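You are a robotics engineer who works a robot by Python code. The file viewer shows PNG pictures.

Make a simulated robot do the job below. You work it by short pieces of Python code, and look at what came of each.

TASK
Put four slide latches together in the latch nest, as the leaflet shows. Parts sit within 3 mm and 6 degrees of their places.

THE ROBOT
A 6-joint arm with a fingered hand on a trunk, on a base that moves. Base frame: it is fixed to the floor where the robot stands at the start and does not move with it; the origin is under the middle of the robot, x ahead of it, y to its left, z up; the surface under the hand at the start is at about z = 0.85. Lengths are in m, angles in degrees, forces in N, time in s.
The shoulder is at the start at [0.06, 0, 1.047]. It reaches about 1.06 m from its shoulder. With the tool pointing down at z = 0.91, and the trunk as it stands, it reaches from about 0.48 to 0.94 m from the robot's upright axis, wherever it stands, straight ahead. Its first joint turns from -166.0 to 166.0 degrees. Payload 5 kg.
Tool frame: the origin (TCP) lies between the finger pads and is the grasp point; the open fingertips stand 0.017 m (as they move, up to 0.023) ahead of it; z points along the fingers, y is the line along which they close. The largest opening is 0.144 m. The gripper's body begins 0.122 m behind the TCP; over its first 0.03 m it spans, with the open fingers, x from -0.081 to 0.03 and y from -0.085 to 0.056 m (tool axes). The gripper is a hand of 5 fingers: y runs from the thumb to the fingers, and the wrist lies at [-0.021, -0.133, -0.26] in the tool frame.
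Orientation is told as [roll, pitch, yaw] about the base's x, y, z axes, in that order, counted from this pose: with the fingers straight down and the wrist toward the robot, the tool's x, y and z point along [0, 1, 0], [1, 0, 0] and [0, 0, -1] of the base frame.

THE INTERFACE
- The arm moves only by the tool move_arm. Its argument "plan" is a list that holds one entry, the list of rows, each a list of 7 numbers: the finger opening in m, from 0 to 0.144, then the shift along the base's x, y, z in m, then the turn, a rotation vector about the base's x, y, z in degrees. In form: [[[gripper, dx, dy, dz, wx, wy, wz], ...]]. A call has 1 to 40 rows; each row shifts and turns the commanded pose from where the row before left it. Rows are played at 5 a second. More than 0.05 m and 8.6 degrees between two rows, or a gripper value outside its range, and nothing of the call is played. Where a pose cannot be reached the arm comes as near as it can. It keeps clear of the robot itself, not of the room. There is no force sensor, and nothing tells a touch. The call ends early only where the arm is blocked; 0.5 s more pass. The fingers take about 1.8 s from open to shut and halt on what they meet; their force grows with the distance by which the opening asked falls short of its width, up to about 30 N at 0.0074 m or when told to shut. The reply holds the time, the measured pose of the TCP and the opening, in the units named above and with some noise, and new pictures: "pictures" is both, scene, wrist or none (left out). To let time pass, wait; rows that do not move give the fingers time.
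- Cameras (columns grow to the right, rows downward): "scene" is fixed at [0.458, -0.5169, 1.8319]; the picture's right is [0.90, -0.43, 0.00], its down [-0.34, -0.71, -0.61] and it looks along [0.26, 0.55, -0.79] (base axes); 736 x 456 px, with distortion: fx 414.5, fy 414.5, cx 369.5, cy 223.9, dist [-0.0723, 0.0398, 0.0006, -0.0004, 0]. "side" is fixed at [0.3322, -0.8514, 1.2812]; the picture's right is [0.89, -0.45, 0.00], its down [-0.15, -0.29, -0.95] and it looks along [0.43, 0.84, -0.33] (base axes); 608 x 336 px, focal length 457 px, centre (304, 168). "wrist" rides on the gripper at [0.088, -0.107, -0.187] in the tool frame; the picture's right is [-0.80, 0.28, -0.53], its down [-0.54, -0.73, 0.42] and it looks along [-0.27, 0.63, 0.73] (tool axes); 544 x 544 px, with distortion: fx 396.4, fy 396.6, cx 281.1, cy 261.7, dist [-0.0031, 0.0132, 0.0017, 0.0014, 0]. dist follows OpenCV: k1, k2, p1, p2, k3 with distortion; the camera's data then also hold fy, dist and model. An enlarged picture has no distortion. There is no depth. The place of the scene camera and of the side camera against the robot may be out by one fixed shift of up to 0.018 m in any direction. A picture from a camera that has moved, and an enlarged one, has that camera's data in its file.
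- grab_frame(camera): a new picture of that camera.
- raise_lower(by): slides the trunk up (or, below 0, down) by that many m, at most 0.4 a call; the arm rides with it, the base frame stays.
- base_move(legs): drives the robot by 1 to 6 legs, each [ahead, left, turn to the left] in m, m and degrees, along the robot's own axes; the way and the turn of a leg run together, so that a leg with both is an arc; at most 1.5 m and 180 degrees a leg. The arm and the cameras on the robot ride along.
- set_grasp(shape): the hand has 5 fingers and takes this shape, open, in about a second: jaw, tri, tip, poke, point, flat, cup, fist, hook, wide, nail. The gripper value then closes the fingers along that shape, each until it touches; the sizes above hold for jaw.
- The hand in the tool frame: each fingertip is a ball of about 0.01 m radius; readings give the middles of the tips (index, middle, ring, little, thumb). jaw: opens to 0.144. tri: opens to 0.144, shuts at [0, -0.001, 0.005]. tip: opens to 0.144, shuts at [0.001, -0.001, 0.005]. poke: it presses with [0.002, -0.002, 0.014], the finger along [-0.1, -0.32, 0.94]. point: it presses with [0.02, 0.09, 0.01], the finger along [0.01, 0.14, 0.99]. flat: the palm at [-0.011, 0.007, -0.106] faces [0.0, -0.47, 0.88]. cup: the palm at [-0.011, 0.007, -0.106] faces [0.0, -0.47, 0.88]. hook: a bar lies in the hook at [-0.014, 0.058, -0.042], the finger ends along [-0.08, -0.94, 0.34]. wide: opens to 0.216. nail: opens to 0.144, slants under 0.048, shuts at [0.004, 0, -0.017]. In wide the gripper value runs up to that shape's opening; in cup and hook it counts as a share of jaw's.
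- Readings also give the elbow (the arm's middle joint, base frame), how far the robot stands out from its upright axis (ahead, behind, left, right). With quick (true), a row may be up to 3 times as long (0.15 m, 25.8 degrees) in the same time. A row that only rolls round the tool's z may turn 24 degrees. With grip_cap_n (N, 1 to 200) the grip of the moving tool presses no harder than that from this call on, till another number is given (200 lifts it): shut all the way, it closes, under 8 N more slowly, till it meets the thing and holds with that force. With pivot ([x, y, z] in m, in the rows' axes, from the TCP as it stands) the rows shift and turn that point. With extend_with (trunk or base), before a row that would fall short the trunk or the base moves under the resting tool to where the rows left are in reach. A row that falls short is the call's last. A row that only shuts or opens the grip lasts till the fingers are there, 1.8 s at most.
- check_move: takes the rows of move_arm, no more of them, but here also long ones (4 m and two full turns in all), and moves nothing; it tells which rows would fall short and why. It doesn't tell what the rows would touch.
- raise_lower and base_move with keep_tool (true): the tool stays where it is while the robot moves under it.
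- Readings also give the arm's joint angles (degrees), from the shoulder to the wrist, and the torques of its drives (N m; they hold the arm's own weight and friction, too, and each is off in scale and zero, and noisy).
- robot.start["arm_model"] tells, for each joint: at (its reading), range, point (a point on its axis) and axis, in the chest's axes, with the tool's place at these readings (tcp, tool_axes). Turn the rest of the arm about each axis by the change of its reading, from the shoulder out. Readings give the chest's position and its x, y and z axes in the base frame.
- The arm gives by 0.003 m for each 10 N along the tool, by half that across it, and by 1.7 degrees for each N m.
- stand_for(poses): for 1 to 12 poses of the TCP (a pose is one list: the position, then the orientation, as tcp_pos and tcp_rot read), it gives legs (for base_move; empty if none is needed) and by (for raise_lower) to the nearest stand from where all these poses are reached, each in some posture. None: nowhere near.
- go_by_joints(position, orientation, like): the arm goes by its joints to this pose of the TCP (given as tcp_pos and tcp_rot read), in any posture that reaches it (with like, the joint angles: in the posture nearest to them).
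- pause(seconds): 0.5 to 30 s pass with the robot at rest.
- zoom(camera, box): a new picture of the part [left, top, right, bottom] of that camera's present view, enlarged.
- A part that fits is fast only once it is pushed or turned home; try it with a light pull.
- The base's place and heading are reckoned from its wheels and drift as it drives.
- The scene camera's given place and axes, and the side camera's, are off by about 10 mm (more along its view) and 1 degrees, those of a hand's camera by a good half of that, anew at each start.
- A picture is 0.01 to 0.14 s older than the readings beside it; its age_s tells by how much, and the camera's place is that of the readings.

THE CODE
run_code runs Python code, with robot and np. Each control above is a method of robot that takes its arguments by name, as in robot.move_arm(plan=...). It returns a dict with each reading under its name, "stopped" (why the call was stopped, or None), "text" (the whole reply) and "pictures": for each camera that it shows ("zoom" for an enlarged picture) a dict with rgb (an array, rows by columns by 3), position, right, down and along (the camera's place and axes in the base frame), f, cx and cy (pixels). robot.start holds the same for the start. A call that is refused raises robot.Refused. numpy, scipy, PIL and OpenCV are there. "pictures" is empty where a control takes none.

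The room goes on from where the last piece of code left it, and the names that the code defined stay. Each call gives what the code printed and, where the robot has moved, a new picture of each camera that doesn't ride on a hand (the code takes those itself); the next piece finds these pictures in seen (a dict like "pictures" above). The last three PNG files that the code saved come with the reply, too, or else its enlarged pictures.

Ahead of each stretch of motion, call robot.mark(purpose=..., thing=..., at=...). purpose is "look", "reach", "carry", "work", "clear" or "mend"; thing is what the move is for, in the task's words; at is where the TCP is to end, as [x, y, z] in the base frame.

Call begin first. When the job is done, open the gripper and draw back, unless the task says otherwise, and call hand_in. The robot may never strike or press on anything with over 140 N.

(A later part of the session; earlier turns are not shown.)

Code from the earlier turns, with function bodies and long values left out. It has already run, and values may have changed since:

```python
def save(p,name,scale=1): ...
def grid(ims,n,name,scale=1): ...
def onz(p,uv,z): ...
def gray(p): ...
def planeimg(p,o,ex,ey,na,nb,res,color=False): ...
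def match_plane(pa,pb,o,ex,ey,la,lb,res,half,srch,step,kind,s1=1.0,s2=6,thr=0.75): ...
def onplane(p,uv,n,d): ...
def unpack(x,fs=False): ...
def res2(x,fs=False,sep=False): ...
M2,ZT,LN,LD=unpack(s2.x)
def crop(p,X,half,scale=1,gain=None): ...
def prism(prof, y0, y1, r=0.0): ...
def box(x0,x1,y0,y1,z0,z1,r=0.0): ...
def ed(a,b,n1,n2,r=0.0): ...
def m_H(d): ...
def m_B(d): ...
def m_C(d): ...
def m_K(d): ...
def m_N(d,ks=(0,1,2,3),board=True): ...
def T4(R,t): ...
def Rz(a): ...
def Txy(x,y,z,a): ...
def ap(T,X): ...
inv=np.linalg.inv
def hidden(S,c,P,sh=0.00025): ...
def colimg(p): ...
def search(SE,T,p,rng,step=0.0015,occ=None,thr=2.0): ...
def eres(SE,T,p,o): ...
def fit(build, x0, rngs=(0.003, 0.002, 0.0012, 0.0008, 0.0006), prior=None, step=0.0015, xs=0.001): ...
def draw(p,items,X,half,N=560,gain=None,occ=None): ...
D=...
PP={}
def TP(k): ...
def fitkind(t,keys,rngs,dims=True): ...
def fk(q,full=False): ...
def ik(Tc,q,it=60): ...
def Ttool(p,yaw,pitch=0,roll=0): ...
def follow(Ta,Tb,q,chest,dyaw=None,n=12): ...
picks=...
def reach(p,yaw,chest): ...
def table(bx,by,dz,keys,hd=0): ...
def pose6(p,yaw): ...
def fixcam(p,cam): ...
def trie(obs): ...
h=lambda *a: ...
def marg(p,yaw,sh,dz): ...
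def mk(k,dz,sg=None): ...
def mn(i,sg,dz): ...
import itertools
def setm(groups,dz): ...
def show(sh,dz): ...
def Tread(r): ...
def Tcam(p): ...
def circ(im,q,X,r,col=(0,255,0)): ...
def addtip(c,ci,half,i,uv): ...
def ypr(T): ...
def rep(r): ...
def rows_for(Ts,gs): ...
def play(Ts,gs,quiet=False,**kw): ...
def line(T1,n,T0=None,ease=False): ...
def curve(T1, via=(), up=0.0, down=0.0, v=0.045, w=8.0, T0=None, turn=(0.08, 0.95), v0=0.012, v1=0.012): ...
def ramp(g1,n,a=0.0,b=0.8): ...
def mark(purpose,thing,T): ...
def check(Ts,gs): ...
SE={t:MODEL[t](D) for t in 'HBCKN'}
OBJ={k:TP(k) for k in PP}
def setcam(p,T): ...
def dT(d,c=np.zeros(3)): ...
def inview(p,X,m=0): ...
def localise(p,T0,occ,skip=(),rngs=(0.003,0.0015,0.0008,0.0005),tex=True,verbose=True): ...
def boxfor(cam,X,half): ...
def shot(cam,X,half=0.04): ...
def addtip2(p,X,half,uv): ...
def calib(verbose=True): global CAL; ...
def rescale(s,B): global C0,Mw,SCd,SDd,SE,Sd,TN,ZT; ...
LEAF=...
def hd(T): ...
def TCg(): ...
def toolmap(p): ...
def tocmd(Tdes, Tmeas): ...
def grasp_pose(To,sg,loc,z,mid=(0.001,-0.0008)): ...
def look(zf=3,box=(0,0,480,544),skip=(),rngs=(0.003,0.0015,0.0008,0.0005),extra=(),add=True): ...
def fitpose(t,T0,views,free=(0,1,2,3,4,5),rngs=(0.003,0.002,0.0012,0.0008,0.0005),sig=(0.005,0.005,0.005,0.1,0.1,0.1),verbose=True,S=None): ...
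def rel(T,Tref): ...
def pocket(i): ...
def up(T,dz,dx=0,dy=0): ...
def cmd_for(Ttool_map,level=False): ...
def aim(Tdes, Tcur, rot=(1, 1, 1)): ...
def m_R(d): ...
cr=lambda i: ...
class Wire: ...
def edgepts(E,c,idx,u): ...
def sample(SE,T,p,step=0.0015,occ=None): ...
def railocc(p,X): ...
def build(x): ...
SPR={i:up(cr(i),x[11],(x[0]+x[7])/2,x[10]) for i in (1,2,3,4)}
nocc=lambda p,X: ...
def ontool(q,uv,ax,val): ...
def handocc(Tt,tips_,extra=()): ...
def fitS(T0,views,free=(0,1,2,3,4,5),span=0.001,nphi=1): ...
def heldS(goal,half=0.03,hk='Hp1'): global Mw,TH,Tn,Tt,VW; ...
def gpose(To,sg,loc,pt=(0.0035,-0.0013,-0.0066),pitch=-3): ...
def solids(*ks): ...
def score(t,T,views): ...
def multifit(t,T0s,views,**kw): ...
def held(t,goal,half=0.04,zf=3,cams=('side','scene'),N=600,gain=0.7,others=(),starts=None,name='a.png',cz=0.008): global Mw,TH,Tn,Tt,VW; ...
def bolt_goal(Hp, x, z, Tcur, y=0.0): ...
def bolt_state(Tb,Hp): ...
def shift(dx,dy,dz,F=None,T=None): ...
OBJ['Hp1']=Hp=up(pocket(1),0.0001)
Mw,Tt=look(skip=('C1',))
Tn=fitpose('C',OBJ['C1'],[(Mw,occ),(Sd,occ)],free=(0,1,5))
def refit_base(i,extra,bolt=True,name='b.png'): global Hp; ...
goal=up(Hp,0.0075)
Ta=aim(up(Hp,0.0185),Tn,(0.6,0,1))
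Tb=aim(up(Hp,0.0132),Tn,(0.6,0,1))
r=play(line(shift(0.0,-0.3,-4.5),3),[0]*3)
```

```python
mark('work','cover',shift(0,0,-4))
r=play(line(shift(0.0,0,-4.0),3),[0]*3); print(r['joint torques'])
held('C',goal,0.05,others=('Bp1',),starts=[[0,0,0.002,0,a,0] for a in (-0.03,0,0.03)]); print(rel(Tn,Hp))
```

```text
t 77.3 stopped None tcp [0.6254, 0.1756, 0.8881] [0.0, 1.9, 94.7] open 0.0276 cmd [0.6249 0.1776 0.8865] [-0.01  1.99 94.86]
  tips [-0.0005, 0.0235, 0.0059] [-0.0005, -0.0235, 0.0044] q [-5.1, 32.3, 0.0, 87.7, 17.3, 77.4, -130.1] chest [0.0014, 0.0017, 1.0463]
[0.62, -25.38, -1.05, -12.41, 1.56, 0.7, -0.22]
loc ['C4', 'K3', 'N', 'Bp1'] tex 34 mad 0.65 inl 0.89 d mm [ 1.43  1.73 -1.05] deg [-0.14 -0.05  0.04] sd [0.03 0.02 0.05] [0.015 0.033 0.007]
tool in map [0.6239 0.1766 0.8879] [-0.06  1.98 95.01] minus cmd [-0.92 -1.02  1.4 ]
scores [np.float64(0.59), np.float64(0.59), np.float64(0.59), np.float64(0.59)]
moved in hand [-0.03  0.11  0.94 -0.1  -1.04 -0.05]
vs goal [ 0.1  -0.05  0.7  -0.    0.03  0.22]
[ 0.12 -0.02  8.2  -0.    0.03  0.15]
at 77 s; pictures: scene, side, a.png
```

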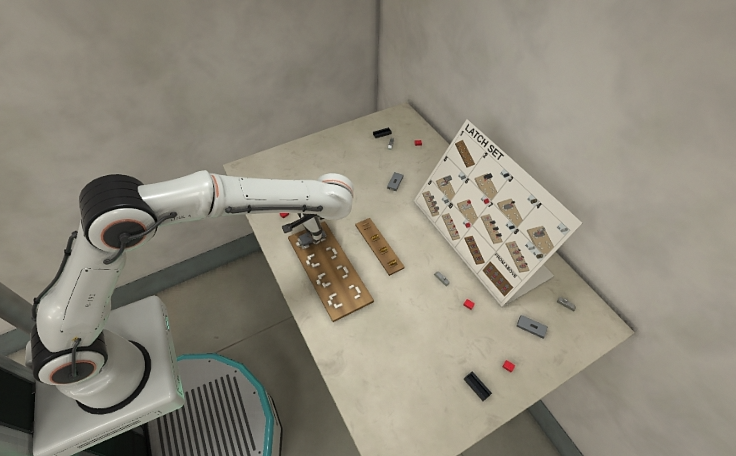

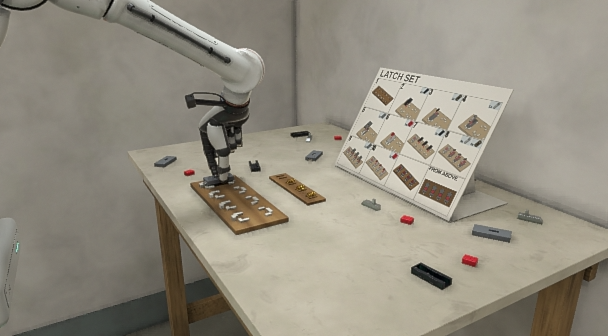

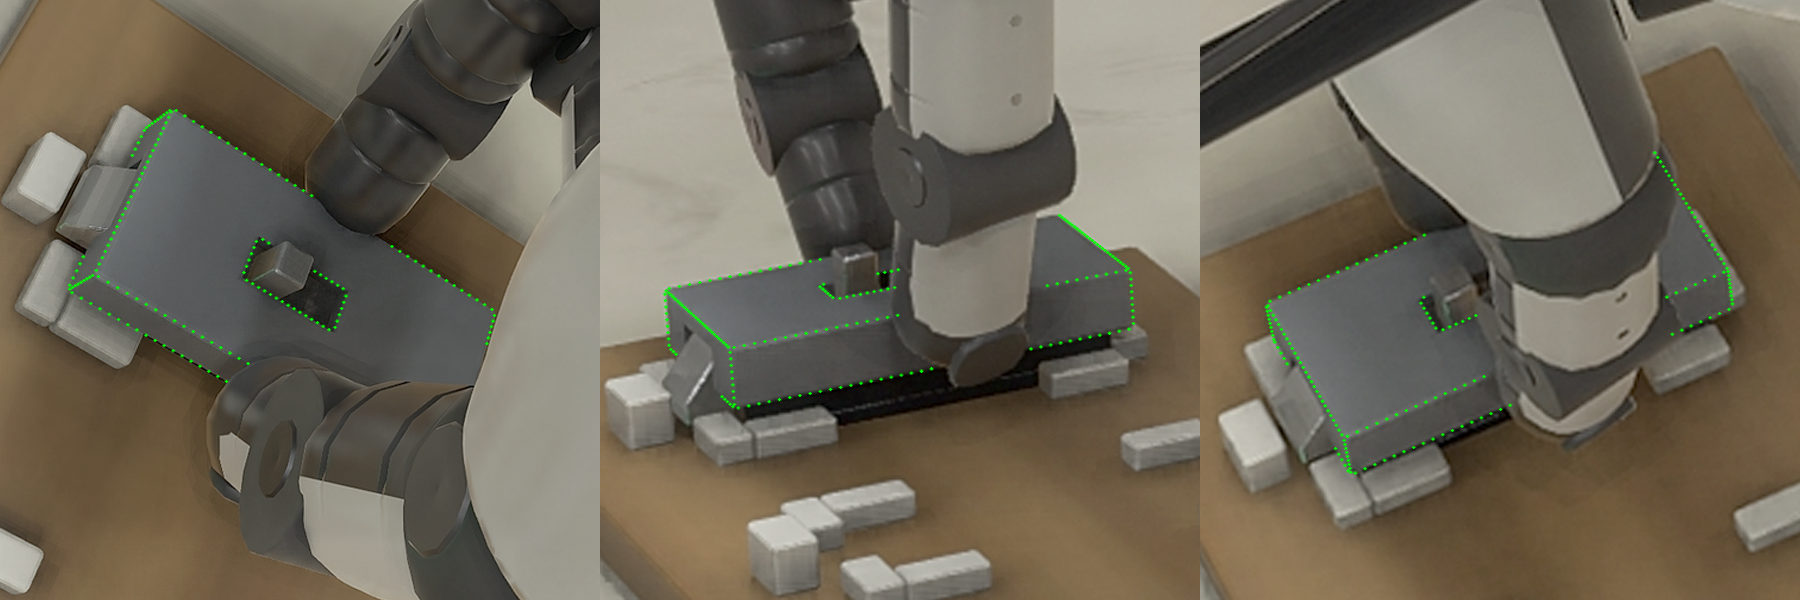

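```python
lo=LEAF[0]; lx=LEAF[1]-lo; LA=np.linalg.norm(lx); lx/=LA; ly=LEAF[3]-lo; ly-=lx*(ly@lx); LB=np.linalg.norm(ly); ly/=LB
k=0.00022*1.0222
def panel(p,x0,y0,w,h,s):
    im,_=planeimg(p,lo+x0*k*lx+y0*k*ly,lx,ly,int(w*s),int(h*s),k/s,True); return im
A=panel(M2['sd'],585,690,360,240,5); save(A,'a.png')
B=panel(M2['w'],950,1000,440,260,4); save(B,'b.png')
```

```text
at 77 s; pictures: a.png, b.png
```

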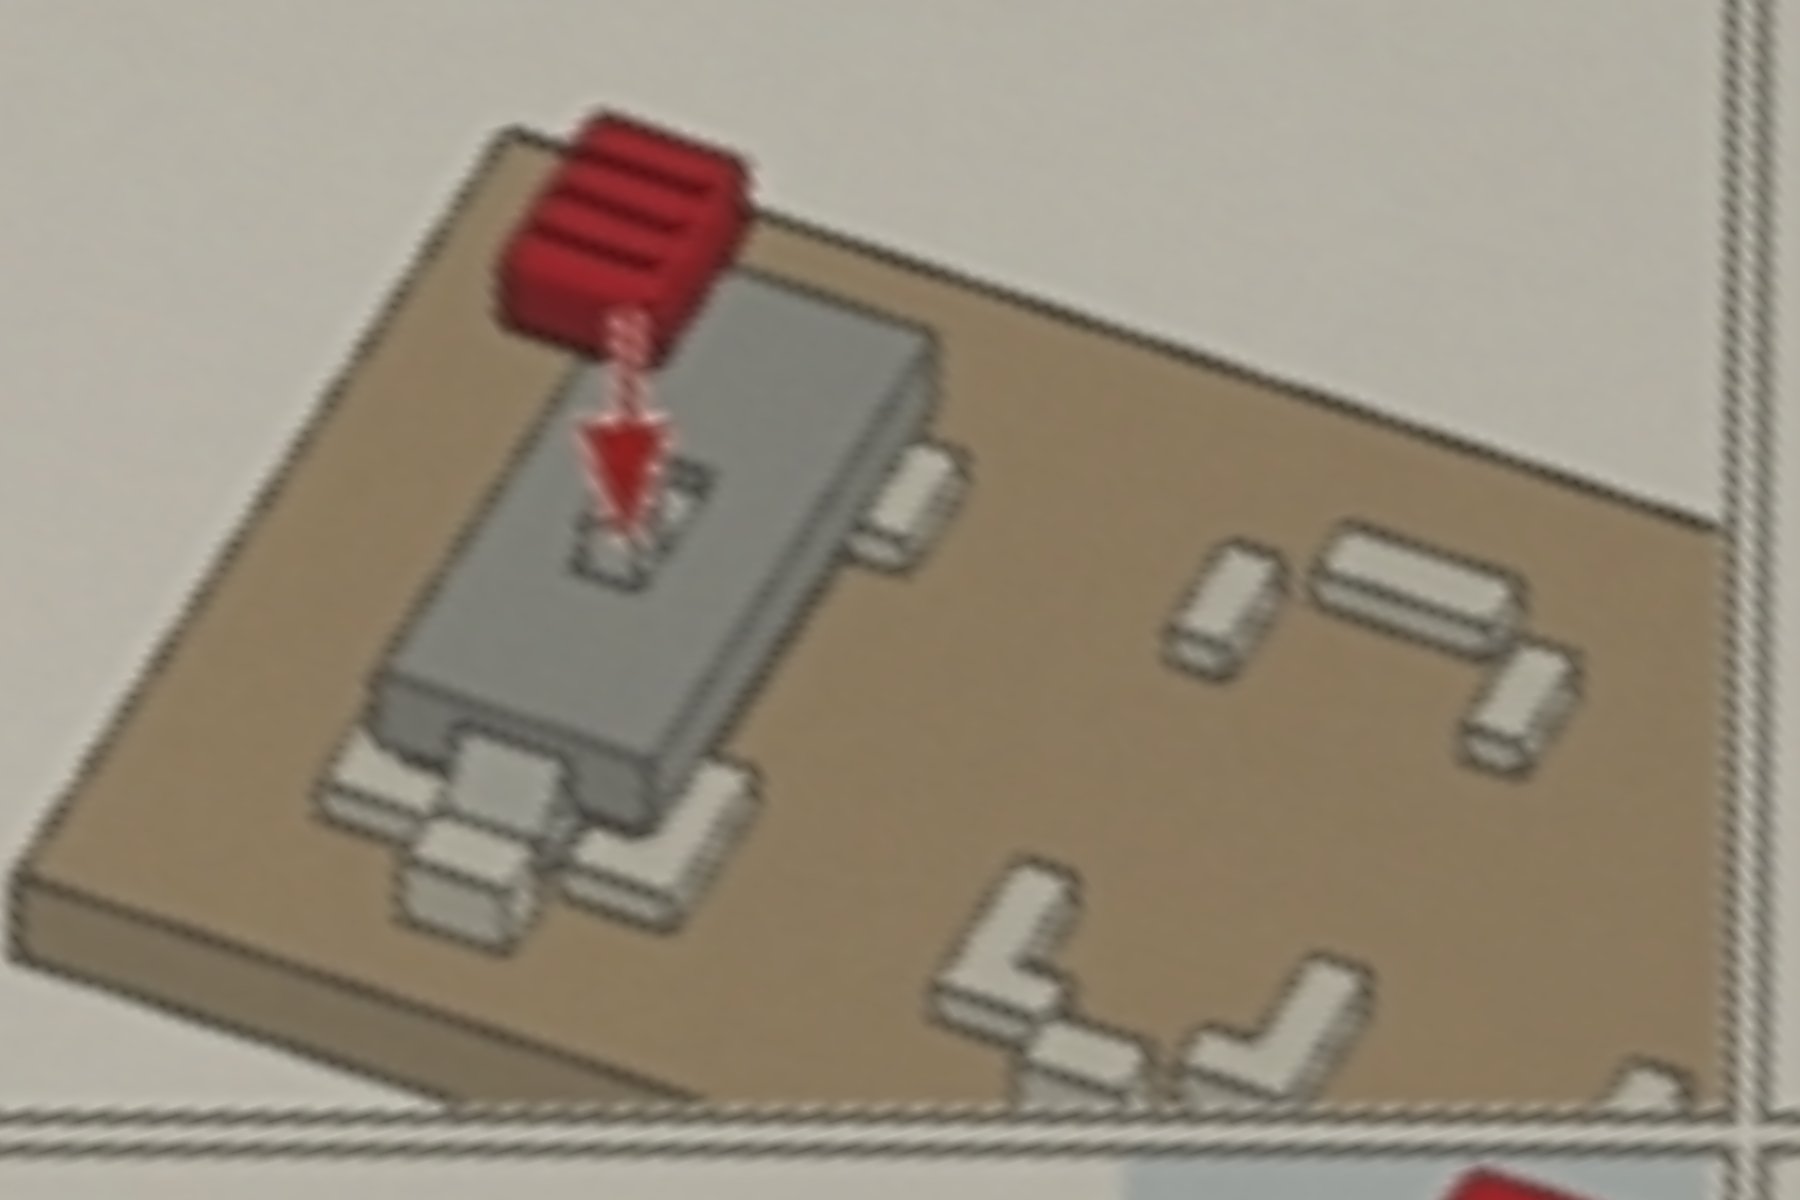

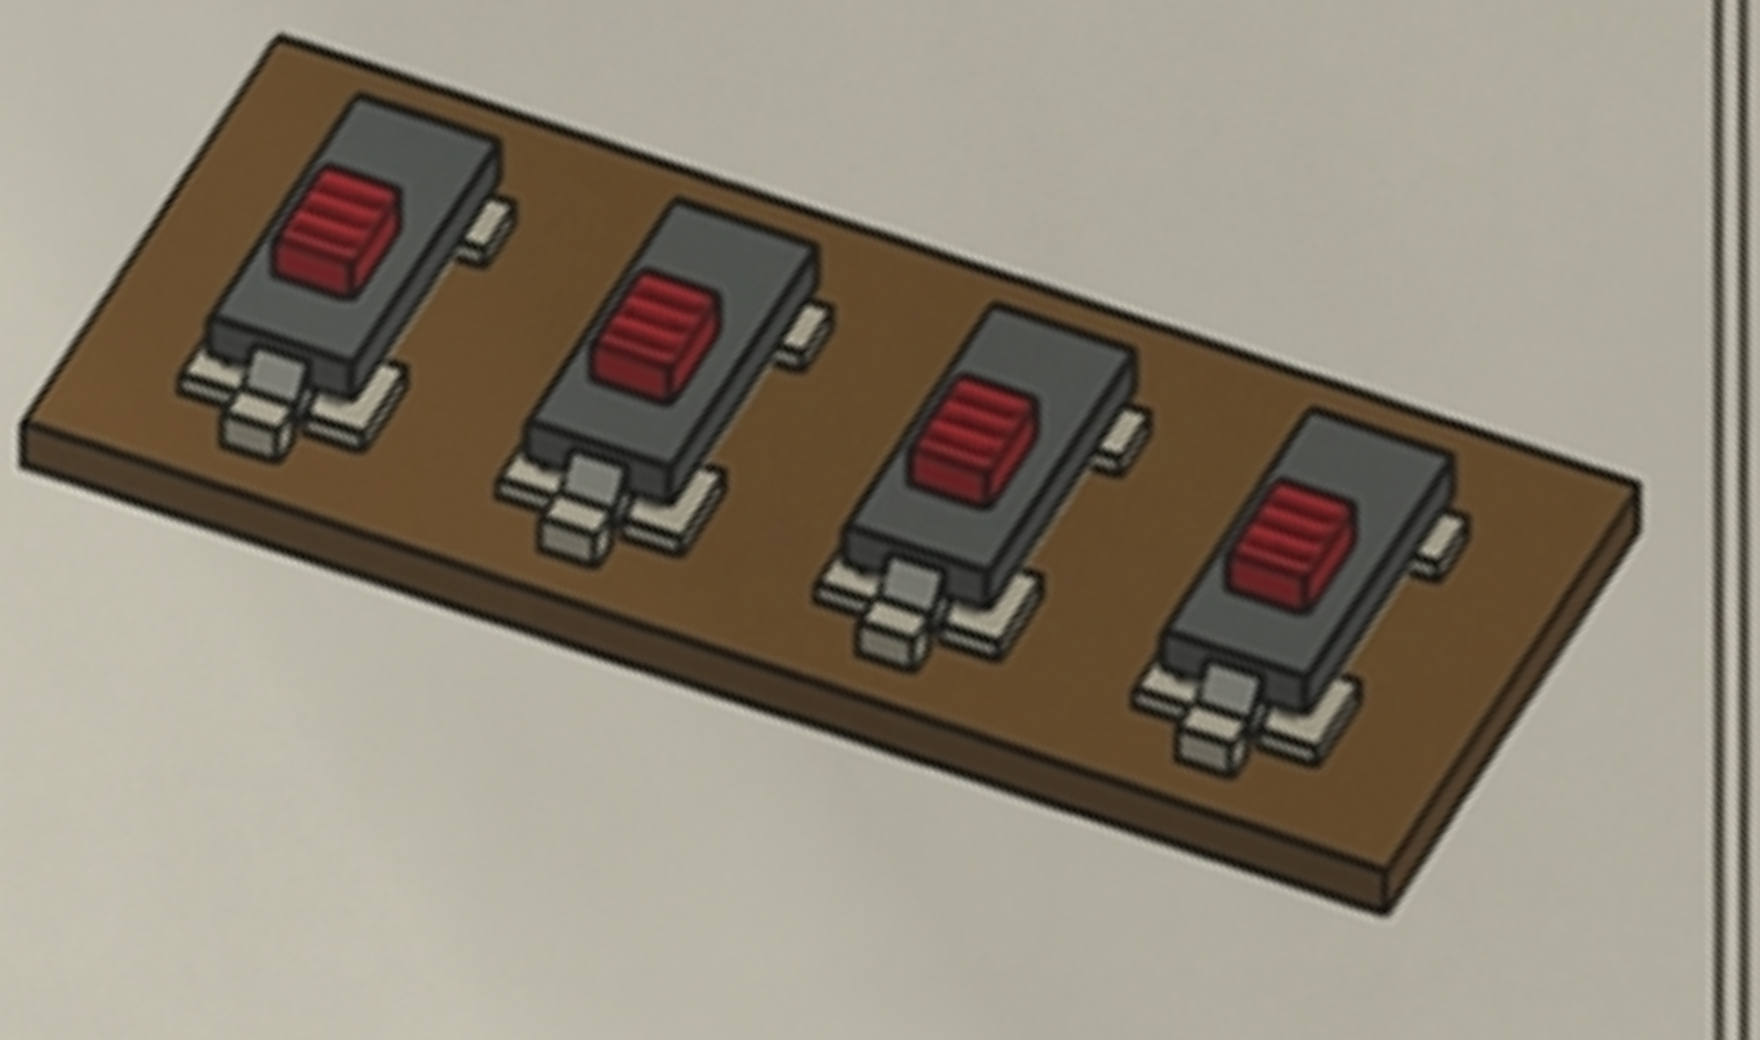

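```python
mark('work','cover',shift(0,0,6))
r=play(line(shift(0.0,0,6.5),3),[0]*3); print(r['joint torques'])
held('C',goal,0.05,others=('Bp1',),starts=[[0,0,-0.002,0,a,0] for a in (-0.03,0,0.03)]); print(rel(Tn,Hp))
save(crop(VW[1],ap(Hp,[0,0,0.012]),0.045,1200,0.6),'b.png')
```

```text
t 78.3 stopped None tcp [0.6244, 0.1761, 0.8922] [0.0, 1.9, 94.7] open 0.0269 cmd [0.6249 0.1776 0.893 ] [-0.01  1.99 94.86]
  tips [0.0005, 0.0192, 0.0056] [-0.0006, -0.0186, 0.0021] q [-5.1, 31.9, 0.0, 87.6, 17.0, 78.0, -129.9] chest [0.0018, 0.0019, 1.0462]
[0.63, -27.53, -1.13, -13.33, 1.71, 1.38, -0.06]
loc ['C4', 'K3', 'N', 'Hp1', 'Bp1'] tex 26 mad 0.63 inl 0.88 d mm [3.34 0.28 0.85] deg [ 0.01 -0.11 -0.02] sd [0.03 0.02 0.06] [0.017 0.035 0.007]
tool in map [0.6235 0.1773 0.8935] [-0.04  1.97 95.02] minus cmd [-1.33 -0.37  0.52]
scores [np.float64(0.35), np.float64(0.35), np.float64(0.26), np.float64(0.23)]
moved in hand [-0.72 -6.43  2.14 -6.6  -0.45 -0.22]
vs goal [-0.97 -5.81  8.46 -6.59 -0.4   0.01]
[-0.95 -5.78 15.96 -6.59 -0.4  -0.06]
at 78 s; pictures: scene, side, a.png, b.png
```

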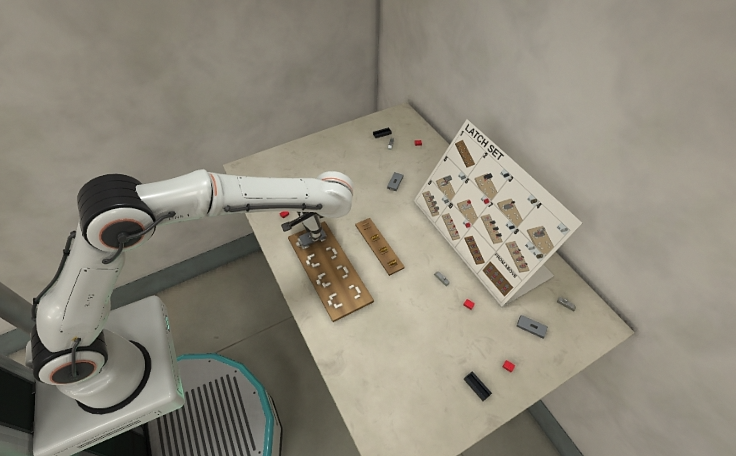

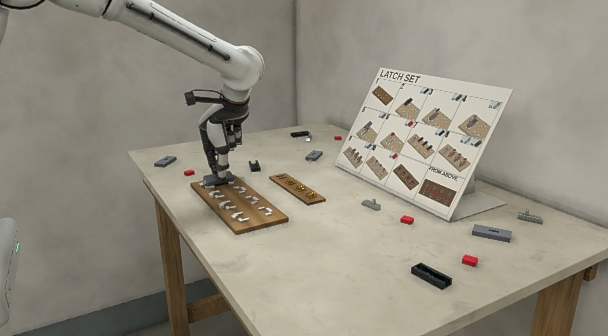

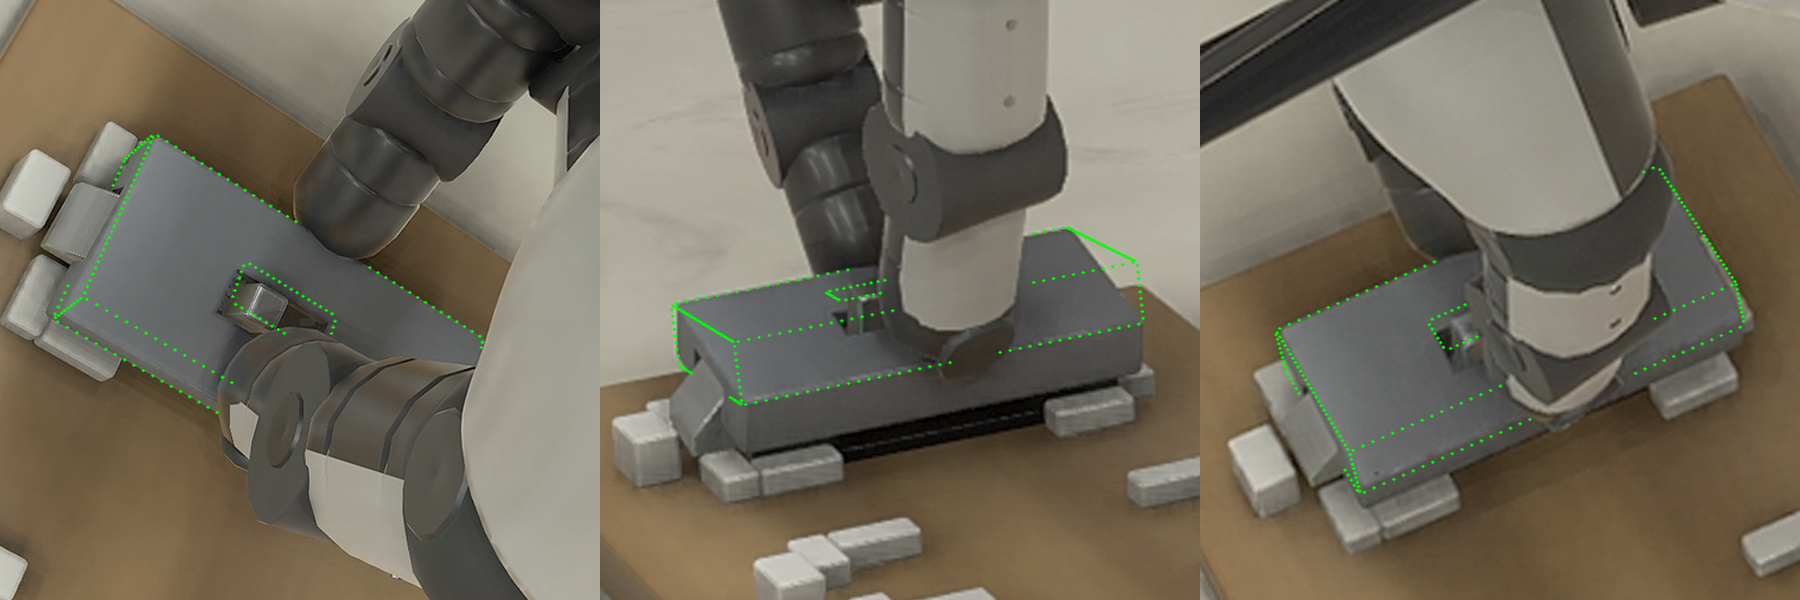

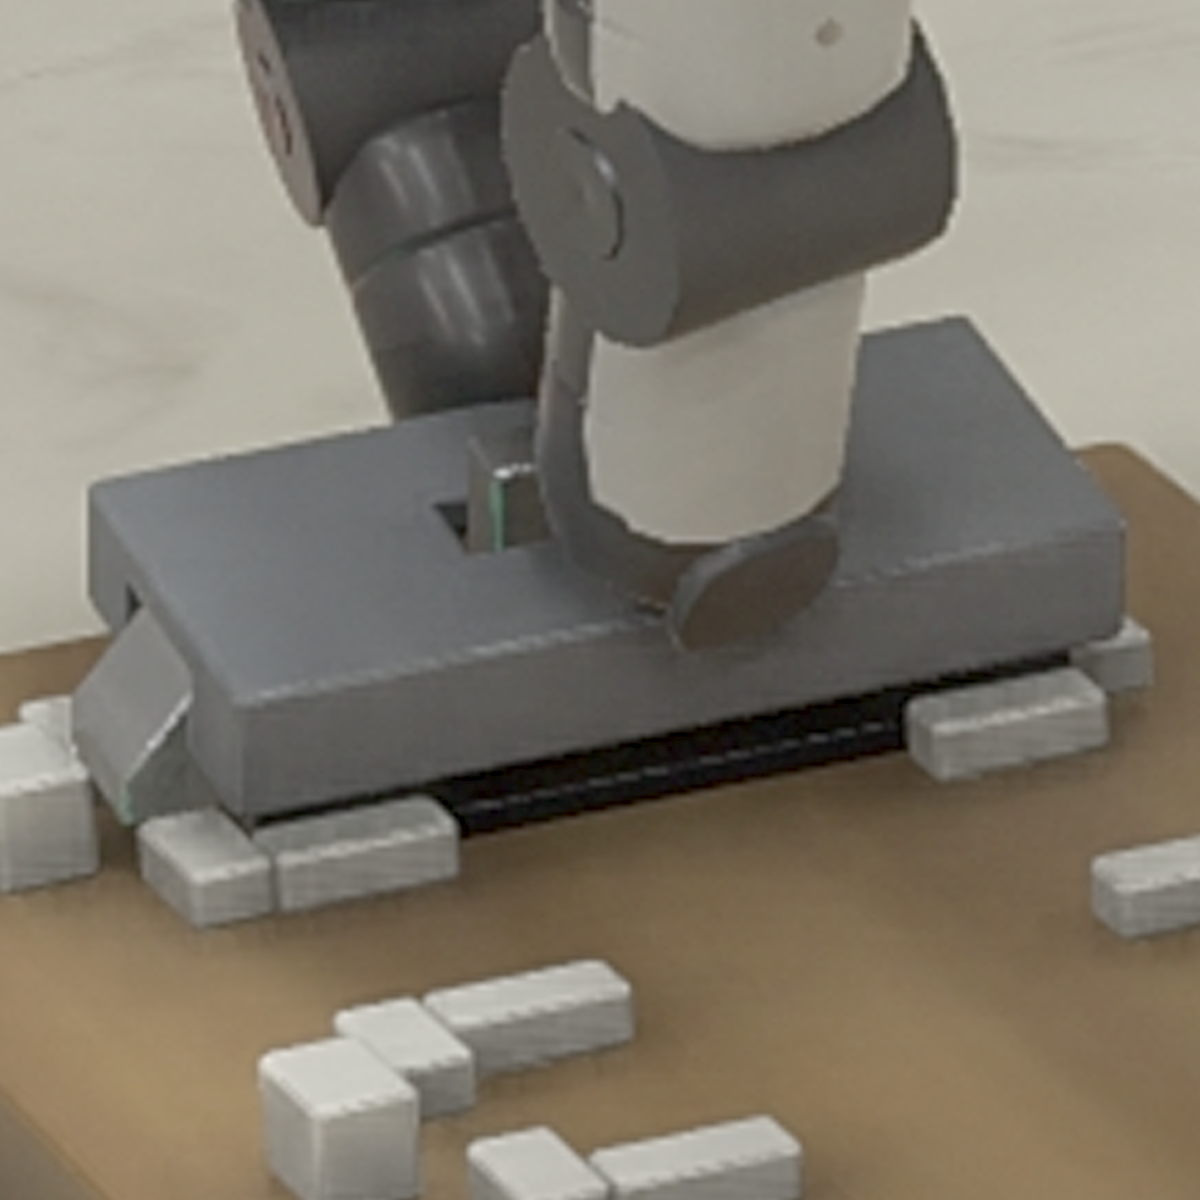

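```python
occ=handocc(Tt,r['fingertips'],[(SE['N'][0],OBJ['N'])]); views=[(p,occ) for p in VW]
T0s=[Hp@dT([0,dy,0,np.radians(a),0,0],np.array([0,-0.013,0]))@T4(np.eye(3),[0,0,0.0082]) for a in (8,12,16,20) for dy in (0,0.0015)]
Tn=multifit('C',T0s,views); print(rel(Tn,pocket(1)))
Hn=Tn@T4(np.eye(3),[0,0,-0.0082]); print('housing bottom edges if fast',ap(inv(pocket(1))@Hn,[[x,y,0] for x in (-0.032,0.032) for y in (-0.013,0.013)])*1000)
oc2=handocc(Tt,r['fingertips'],[(SE['N'][0],OBJ['N']),(SE['C'][0],Tn)])
ims=[]
for p in VW[:2]:
    ims.append(draw(p,[(SE['C'],Tn)],ap(Hp,[0,0,0.012]),0.045,800,0.55,occ)); ims.append(draw(p,[(SE['H'],Hn),(SE['B'],up(Hn,D['Hfl'],-0.016))],ap(Hp,[0,0,0.012]),0.045,800,0.55,oc2))
grid(ims,2,'a.png')
```

```text
scores [np.float64(0.62), np.float64(0.62), np.float64(0.62), np.float64(0.62), np.float64(0.62), np.float64(0.62), np.float64(0.62), np.float64(0.62)]
[ 0.12 -1.3  11.03 13.1  -0.18  0.67]
housing bottom edges if fast [[-31.7124 -12.4808  -0.0102]
 [-32.0296  12.8407   5.8822]
 [ 32.2828 -11.727    0.1953]
 [ 31.9656  13.5945   6.0877]]
at 78 s; pictures: a.png
```

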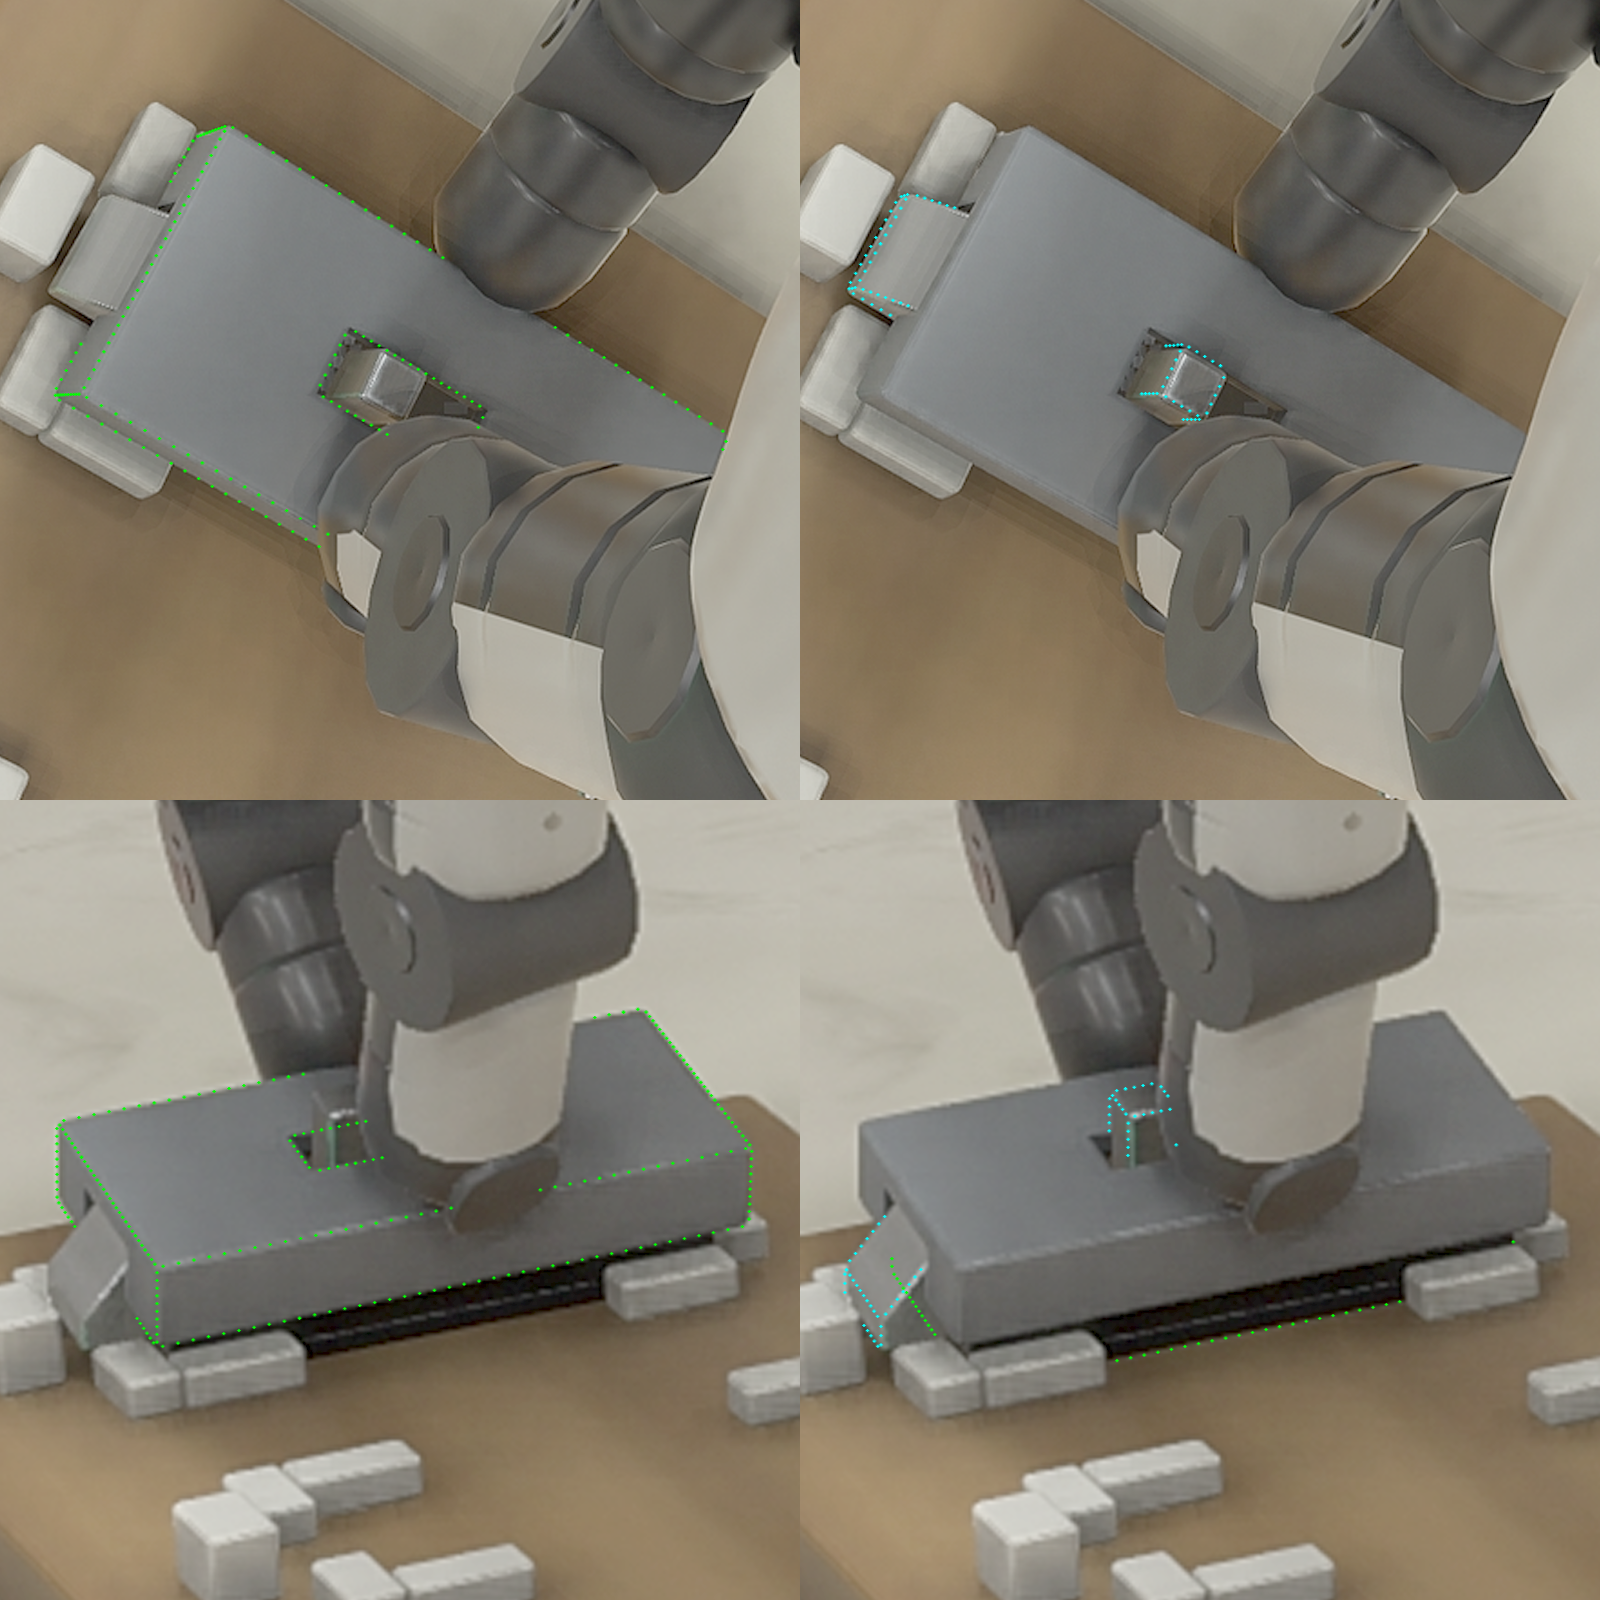

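```python
Ta=shift(0.0,-0.8,-3.0)
mark('mend','latch',Ta)
r=play(line(Ta,3)+[Ta],[0]*3+[0.04]); print(r['joint torques'])
Mw,Tt=look(skip=('Hp1','Bp1'),extra=[]); VW=[Mw]+[shot(c,Hp[:3,3],0.05) for c in ('side','scene')]
occ=handocc(Tt,r['fingertips'],[(SE['N'][0],OBJ['N'])]); views=[(p,occ) for p in VW]
T0s=[pocket(1)@dT([0,0,0,np.radians(a),0,0],np.array([0,-0.013,0]))@T4(np.eye(3),[0,0,0.0082]) for a in (0,4,8,12)]
Tn=multifit('C',T0s,views); print(rel(Tn,pocket(1)))
grid([draw(p,[(SE['C'],Tn)],ap(Hp,[0,0,0.012]),0.05,600,0.6,occ) for p in VW],3,'a.png')
```

```text
t 80.6 stopped None tcp [0.624, 0.174, 0.8894] [0.0, 1.9, 94.7] open 0.0414 cmd [0.6249 0.1768 0.89  ] [-0.01  1.99 94.86]
  tips [-0.0003, 0.031, 0.0062] [0.0002, -0.0317, 0.0042] q [-5.0, 32.2, 0.0, 87.7, 17.2, 77.6, -130.2] chest [0.0019, 0.0018, 1.0462]
[0.57, -28.77, -1.16, -13.61, 2.14, 1.5, -0.11]
loc ['C4', 'K3', 'N'] tex 55 mad 0.63 inl 0.91 d mm [0.5  2.34 0.74] deg [-0.03 -0.03  0.05] sd [0.03 0.02 0.05] [0.014 0.028 0.007]
tool in map [0.6239 0.176  0.889 ] [ 0.02  1.99 95.06] minus cmd [-0.99 -0.85 -1.01]
scores [np.float64(0.61), np.float64(0.61), np.float64(0.61), np.float64(0.61)]
[-0.28  0.14  8.33  0.12 -0.17  0.24]
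at 81 s; pictures: scene, side, a.png
```

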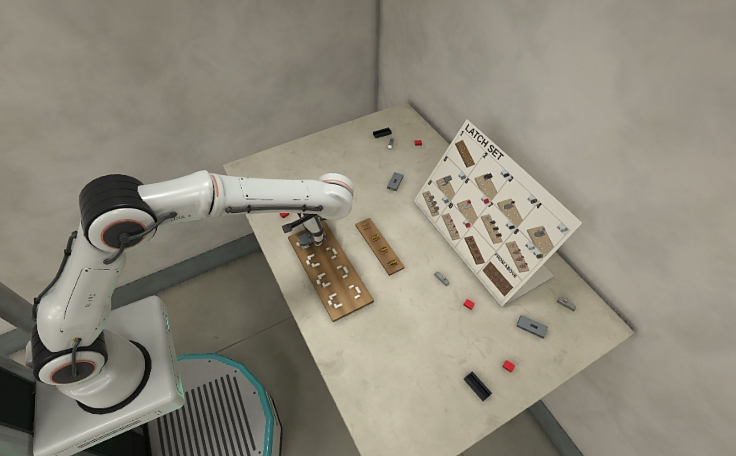

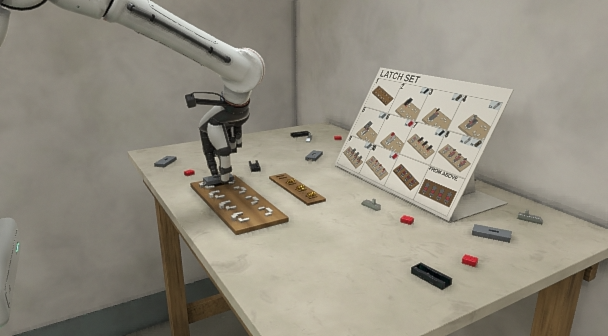

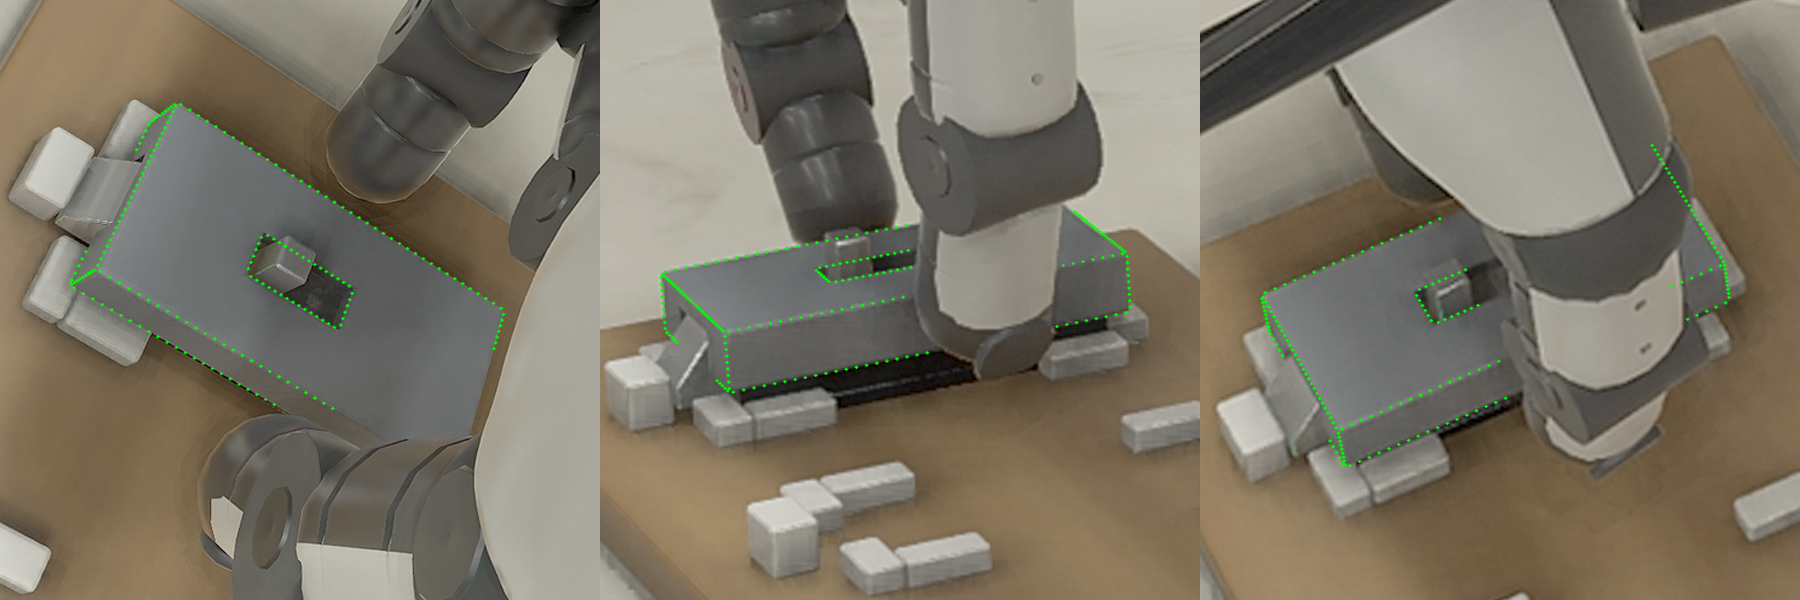

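```python
OBJ['Cp1']=Tn; OBJ['Hp1']=Hp=Tn@T4(np.eye(3),[0,0,-0.0082]); 
calib(False); print(CAL['x'])
print('table',onz(M2['sc'],np.array([(42,258),(528,1288),(690,37),(1509,853)])/0.6,ZT),'leg',onz(M2['w'],np.array([(420,1356),(468,1376)])/0.5,0.0))
NP={i:pocket(i)[:3,3] for i in (1,2,3,4)}
for k in OBJ:
    if k in picks: PP[k]=np.r_[OBJ[k][:2,3],hd(OBJ[k])]
for i in SPR: PP[f'S{i}']=np.r_[SPR[i][:2,3],hd(SPR[i])]
SX,SY=np.meshgrid(np.arange(0.06,0.45,0.01),np.arange(-0.18,0.30,0.01),indexing='ij'); SHG=np.stack([SX,SY],-1)
legs=np.array([[0.58,-0.395],[0.523,0.525]]); LEGOK=np.min([np.hypot(SX-0.06-l[0],SY-l[1]) for l in legs],0)>0.319+0.04
def pm(k,i,dz):
    opts=[(90,90),(-90,-90)]+([(90,-90),(-90,90),(0,0),(180,0)] if k[0]=='K' else [])+([(90,-90),(-90,90)] if k[0]=='S' and 0 else [])
    xo={'K':-0.008,'B':-0.008,'S':0.018}.get(k[0],0)
    return np.max([np.minimum(marg(PP[k][:2],PP[k][2]+a,SHG,dz),marg(NP[i][:2]+[xo,0],3.7+b,SHG,dz)) for a,b in opts],0)
from functools import lru_cache
pmc=lru_cache(None)(pm)
def best(jobs,dz=0.08):
    m=np.where(LEGOK,np.min([pmc(k,i,dz) for k,i in jobs],0),-99); i=np.unravel_index(m.argmax(),m.shape); return round(float(m[i]),1),SHG[i].round(2).tolist()
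for k in ('H2','H3','H4','B2','B3','B4','C2','C3','C4','K1','K2','K3','K4'): print(k,[best([(k,i)]) for i in (1,2,3,4)])
P3=list(itertools.permutations((2,3,4)))
res=[]
for hp in P3:
    for bp in P3:
        L=[('K4',1),('H4',hp[0]),('H3',hp[1]),('H2',hp[2]),('B4',bp[0]),('S2',bp[0])]
        res.append((best(L),hp,bp[0]))
print(sorted(res,reverse=True)[:4])
res=[]
for hp in P3:
    for b in (2,3,4): res.append((best([('H4',hp[0]),('B4',b),('S2',b)]),hp[0],b))
print(sorted(res,reverse=True)[:4])
```

```text
[-0.0006 -0.0003 -0.0042 -0.0004 -0.0017  0.0069  0.0038  0.0007 -0.0017 -0.     -0.0007 -0.0001 -0.0028]
table [[ 0.4531  0.6084  0.8514]
 [ 0.5161 -0.3882  0.8514]
 [ 1.1904  0.6563  0.8514]
 [ 1.2611 -0.4375  0.8514]] leg [[ 0.5775 -0.3903  0.    ]
 [ 0.5791 -0.4411  0.    ]]
H2 [(30.0, [0.28, -0.1]), (30.8, [0.26, -0.14]), (31.5, [0.25, -0.18]), (29.9, [0.22, -0.18])]
H3 [(31.9, [0.17, 0.07]), (32.0, [0.17, 0.08]), (32.0, [0.19, 0.06]), (32.2, [0.21, 0.02])]
H4 [(13.8, [0.34, 0.26]), (16.5, [0.36, 0.24]), (19.1, [0.39, 0.22]), (22.2, [0.43, 0.2])]
B2 [(27.9, [0.22, -0.13]), (26.5, [0.21, -0.13]), (26.9, [0.35, 0.24]), (30.0, [0.39, 0.22])]
B3 [(18.1, [0.44, -0.09]), (16.0, [0.41, -0.11]), (13.2, [0.37, -0.15]), (11.6, [0.35, -0.18])]
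B4 [(11.8, [0.44, -0.03]), (12.5, [0.22, 0.29]), (13.8, [0.23, 0.29]), (16.1, [0.25, 0.29])]
C2 [(23.9, [0.39, -0.13]), (23.2, [0.38, -0.14]), (22.5, [0.35, -0.18]), (18.6, [0.31, -0.18])]
C3 [(22.1, [0.42, -0.1]), (19.2, [0.19, 0.29]), (20.8, [0.2, 0.29]), (22.8, [0.43, 0.2])]
C4 [(31.8, [0.16, 0.08]), (31.6, [0.18, 0.08]), (31.8, [0.2, 0.07]), (31.9, [0.22, 0.05])]
K1 [(29.2, [0.29, -0.13]), (29.4, [0.29, -0.18]), (28.9, [0.28, -0.18]), (26.4, [0.24, -0.18])]
K2 [(28.1, [0.32, -0.18]), (27.7, [0.32, -0.18]), (26.8, [0.3, -0.18]), (24.0, [0.26, -0.18])]
K3 [(31.9, [0.16, 0.07]), (32.2, [0.21, -0.06]), (32.1, [0.18, 0.01]), (31.9, [0.19, -0.01])]
K4 [(12.5, [0.44, -0.04]), (13.6, [0.37, 0.23]), (16.8, [0.4, 0.21]), (20.4, [0.44, 0.19])]
[((-3.8, [0.37, 0.01]), (4, 3, 2), 2), ((-3.8, [0.37, 0.01]), (4, 3, 2), 2), ((-3.8, [0.37, 0.01]), (4, 2, 3), 2), ((-3.8, [0.37, 0.01]), (4, 2, 3), 2)]
[((11.8, [0.44, 0.19]), 4, 4), ((11.8, [0.44, 0.19]), 4, 4), ((10.7, [0.43, 0.2]), 4, 3), ((10.7, [0.43, 0.2]), 4, 3)]
at 81 s; pictures: none, as the robot has not moved
```

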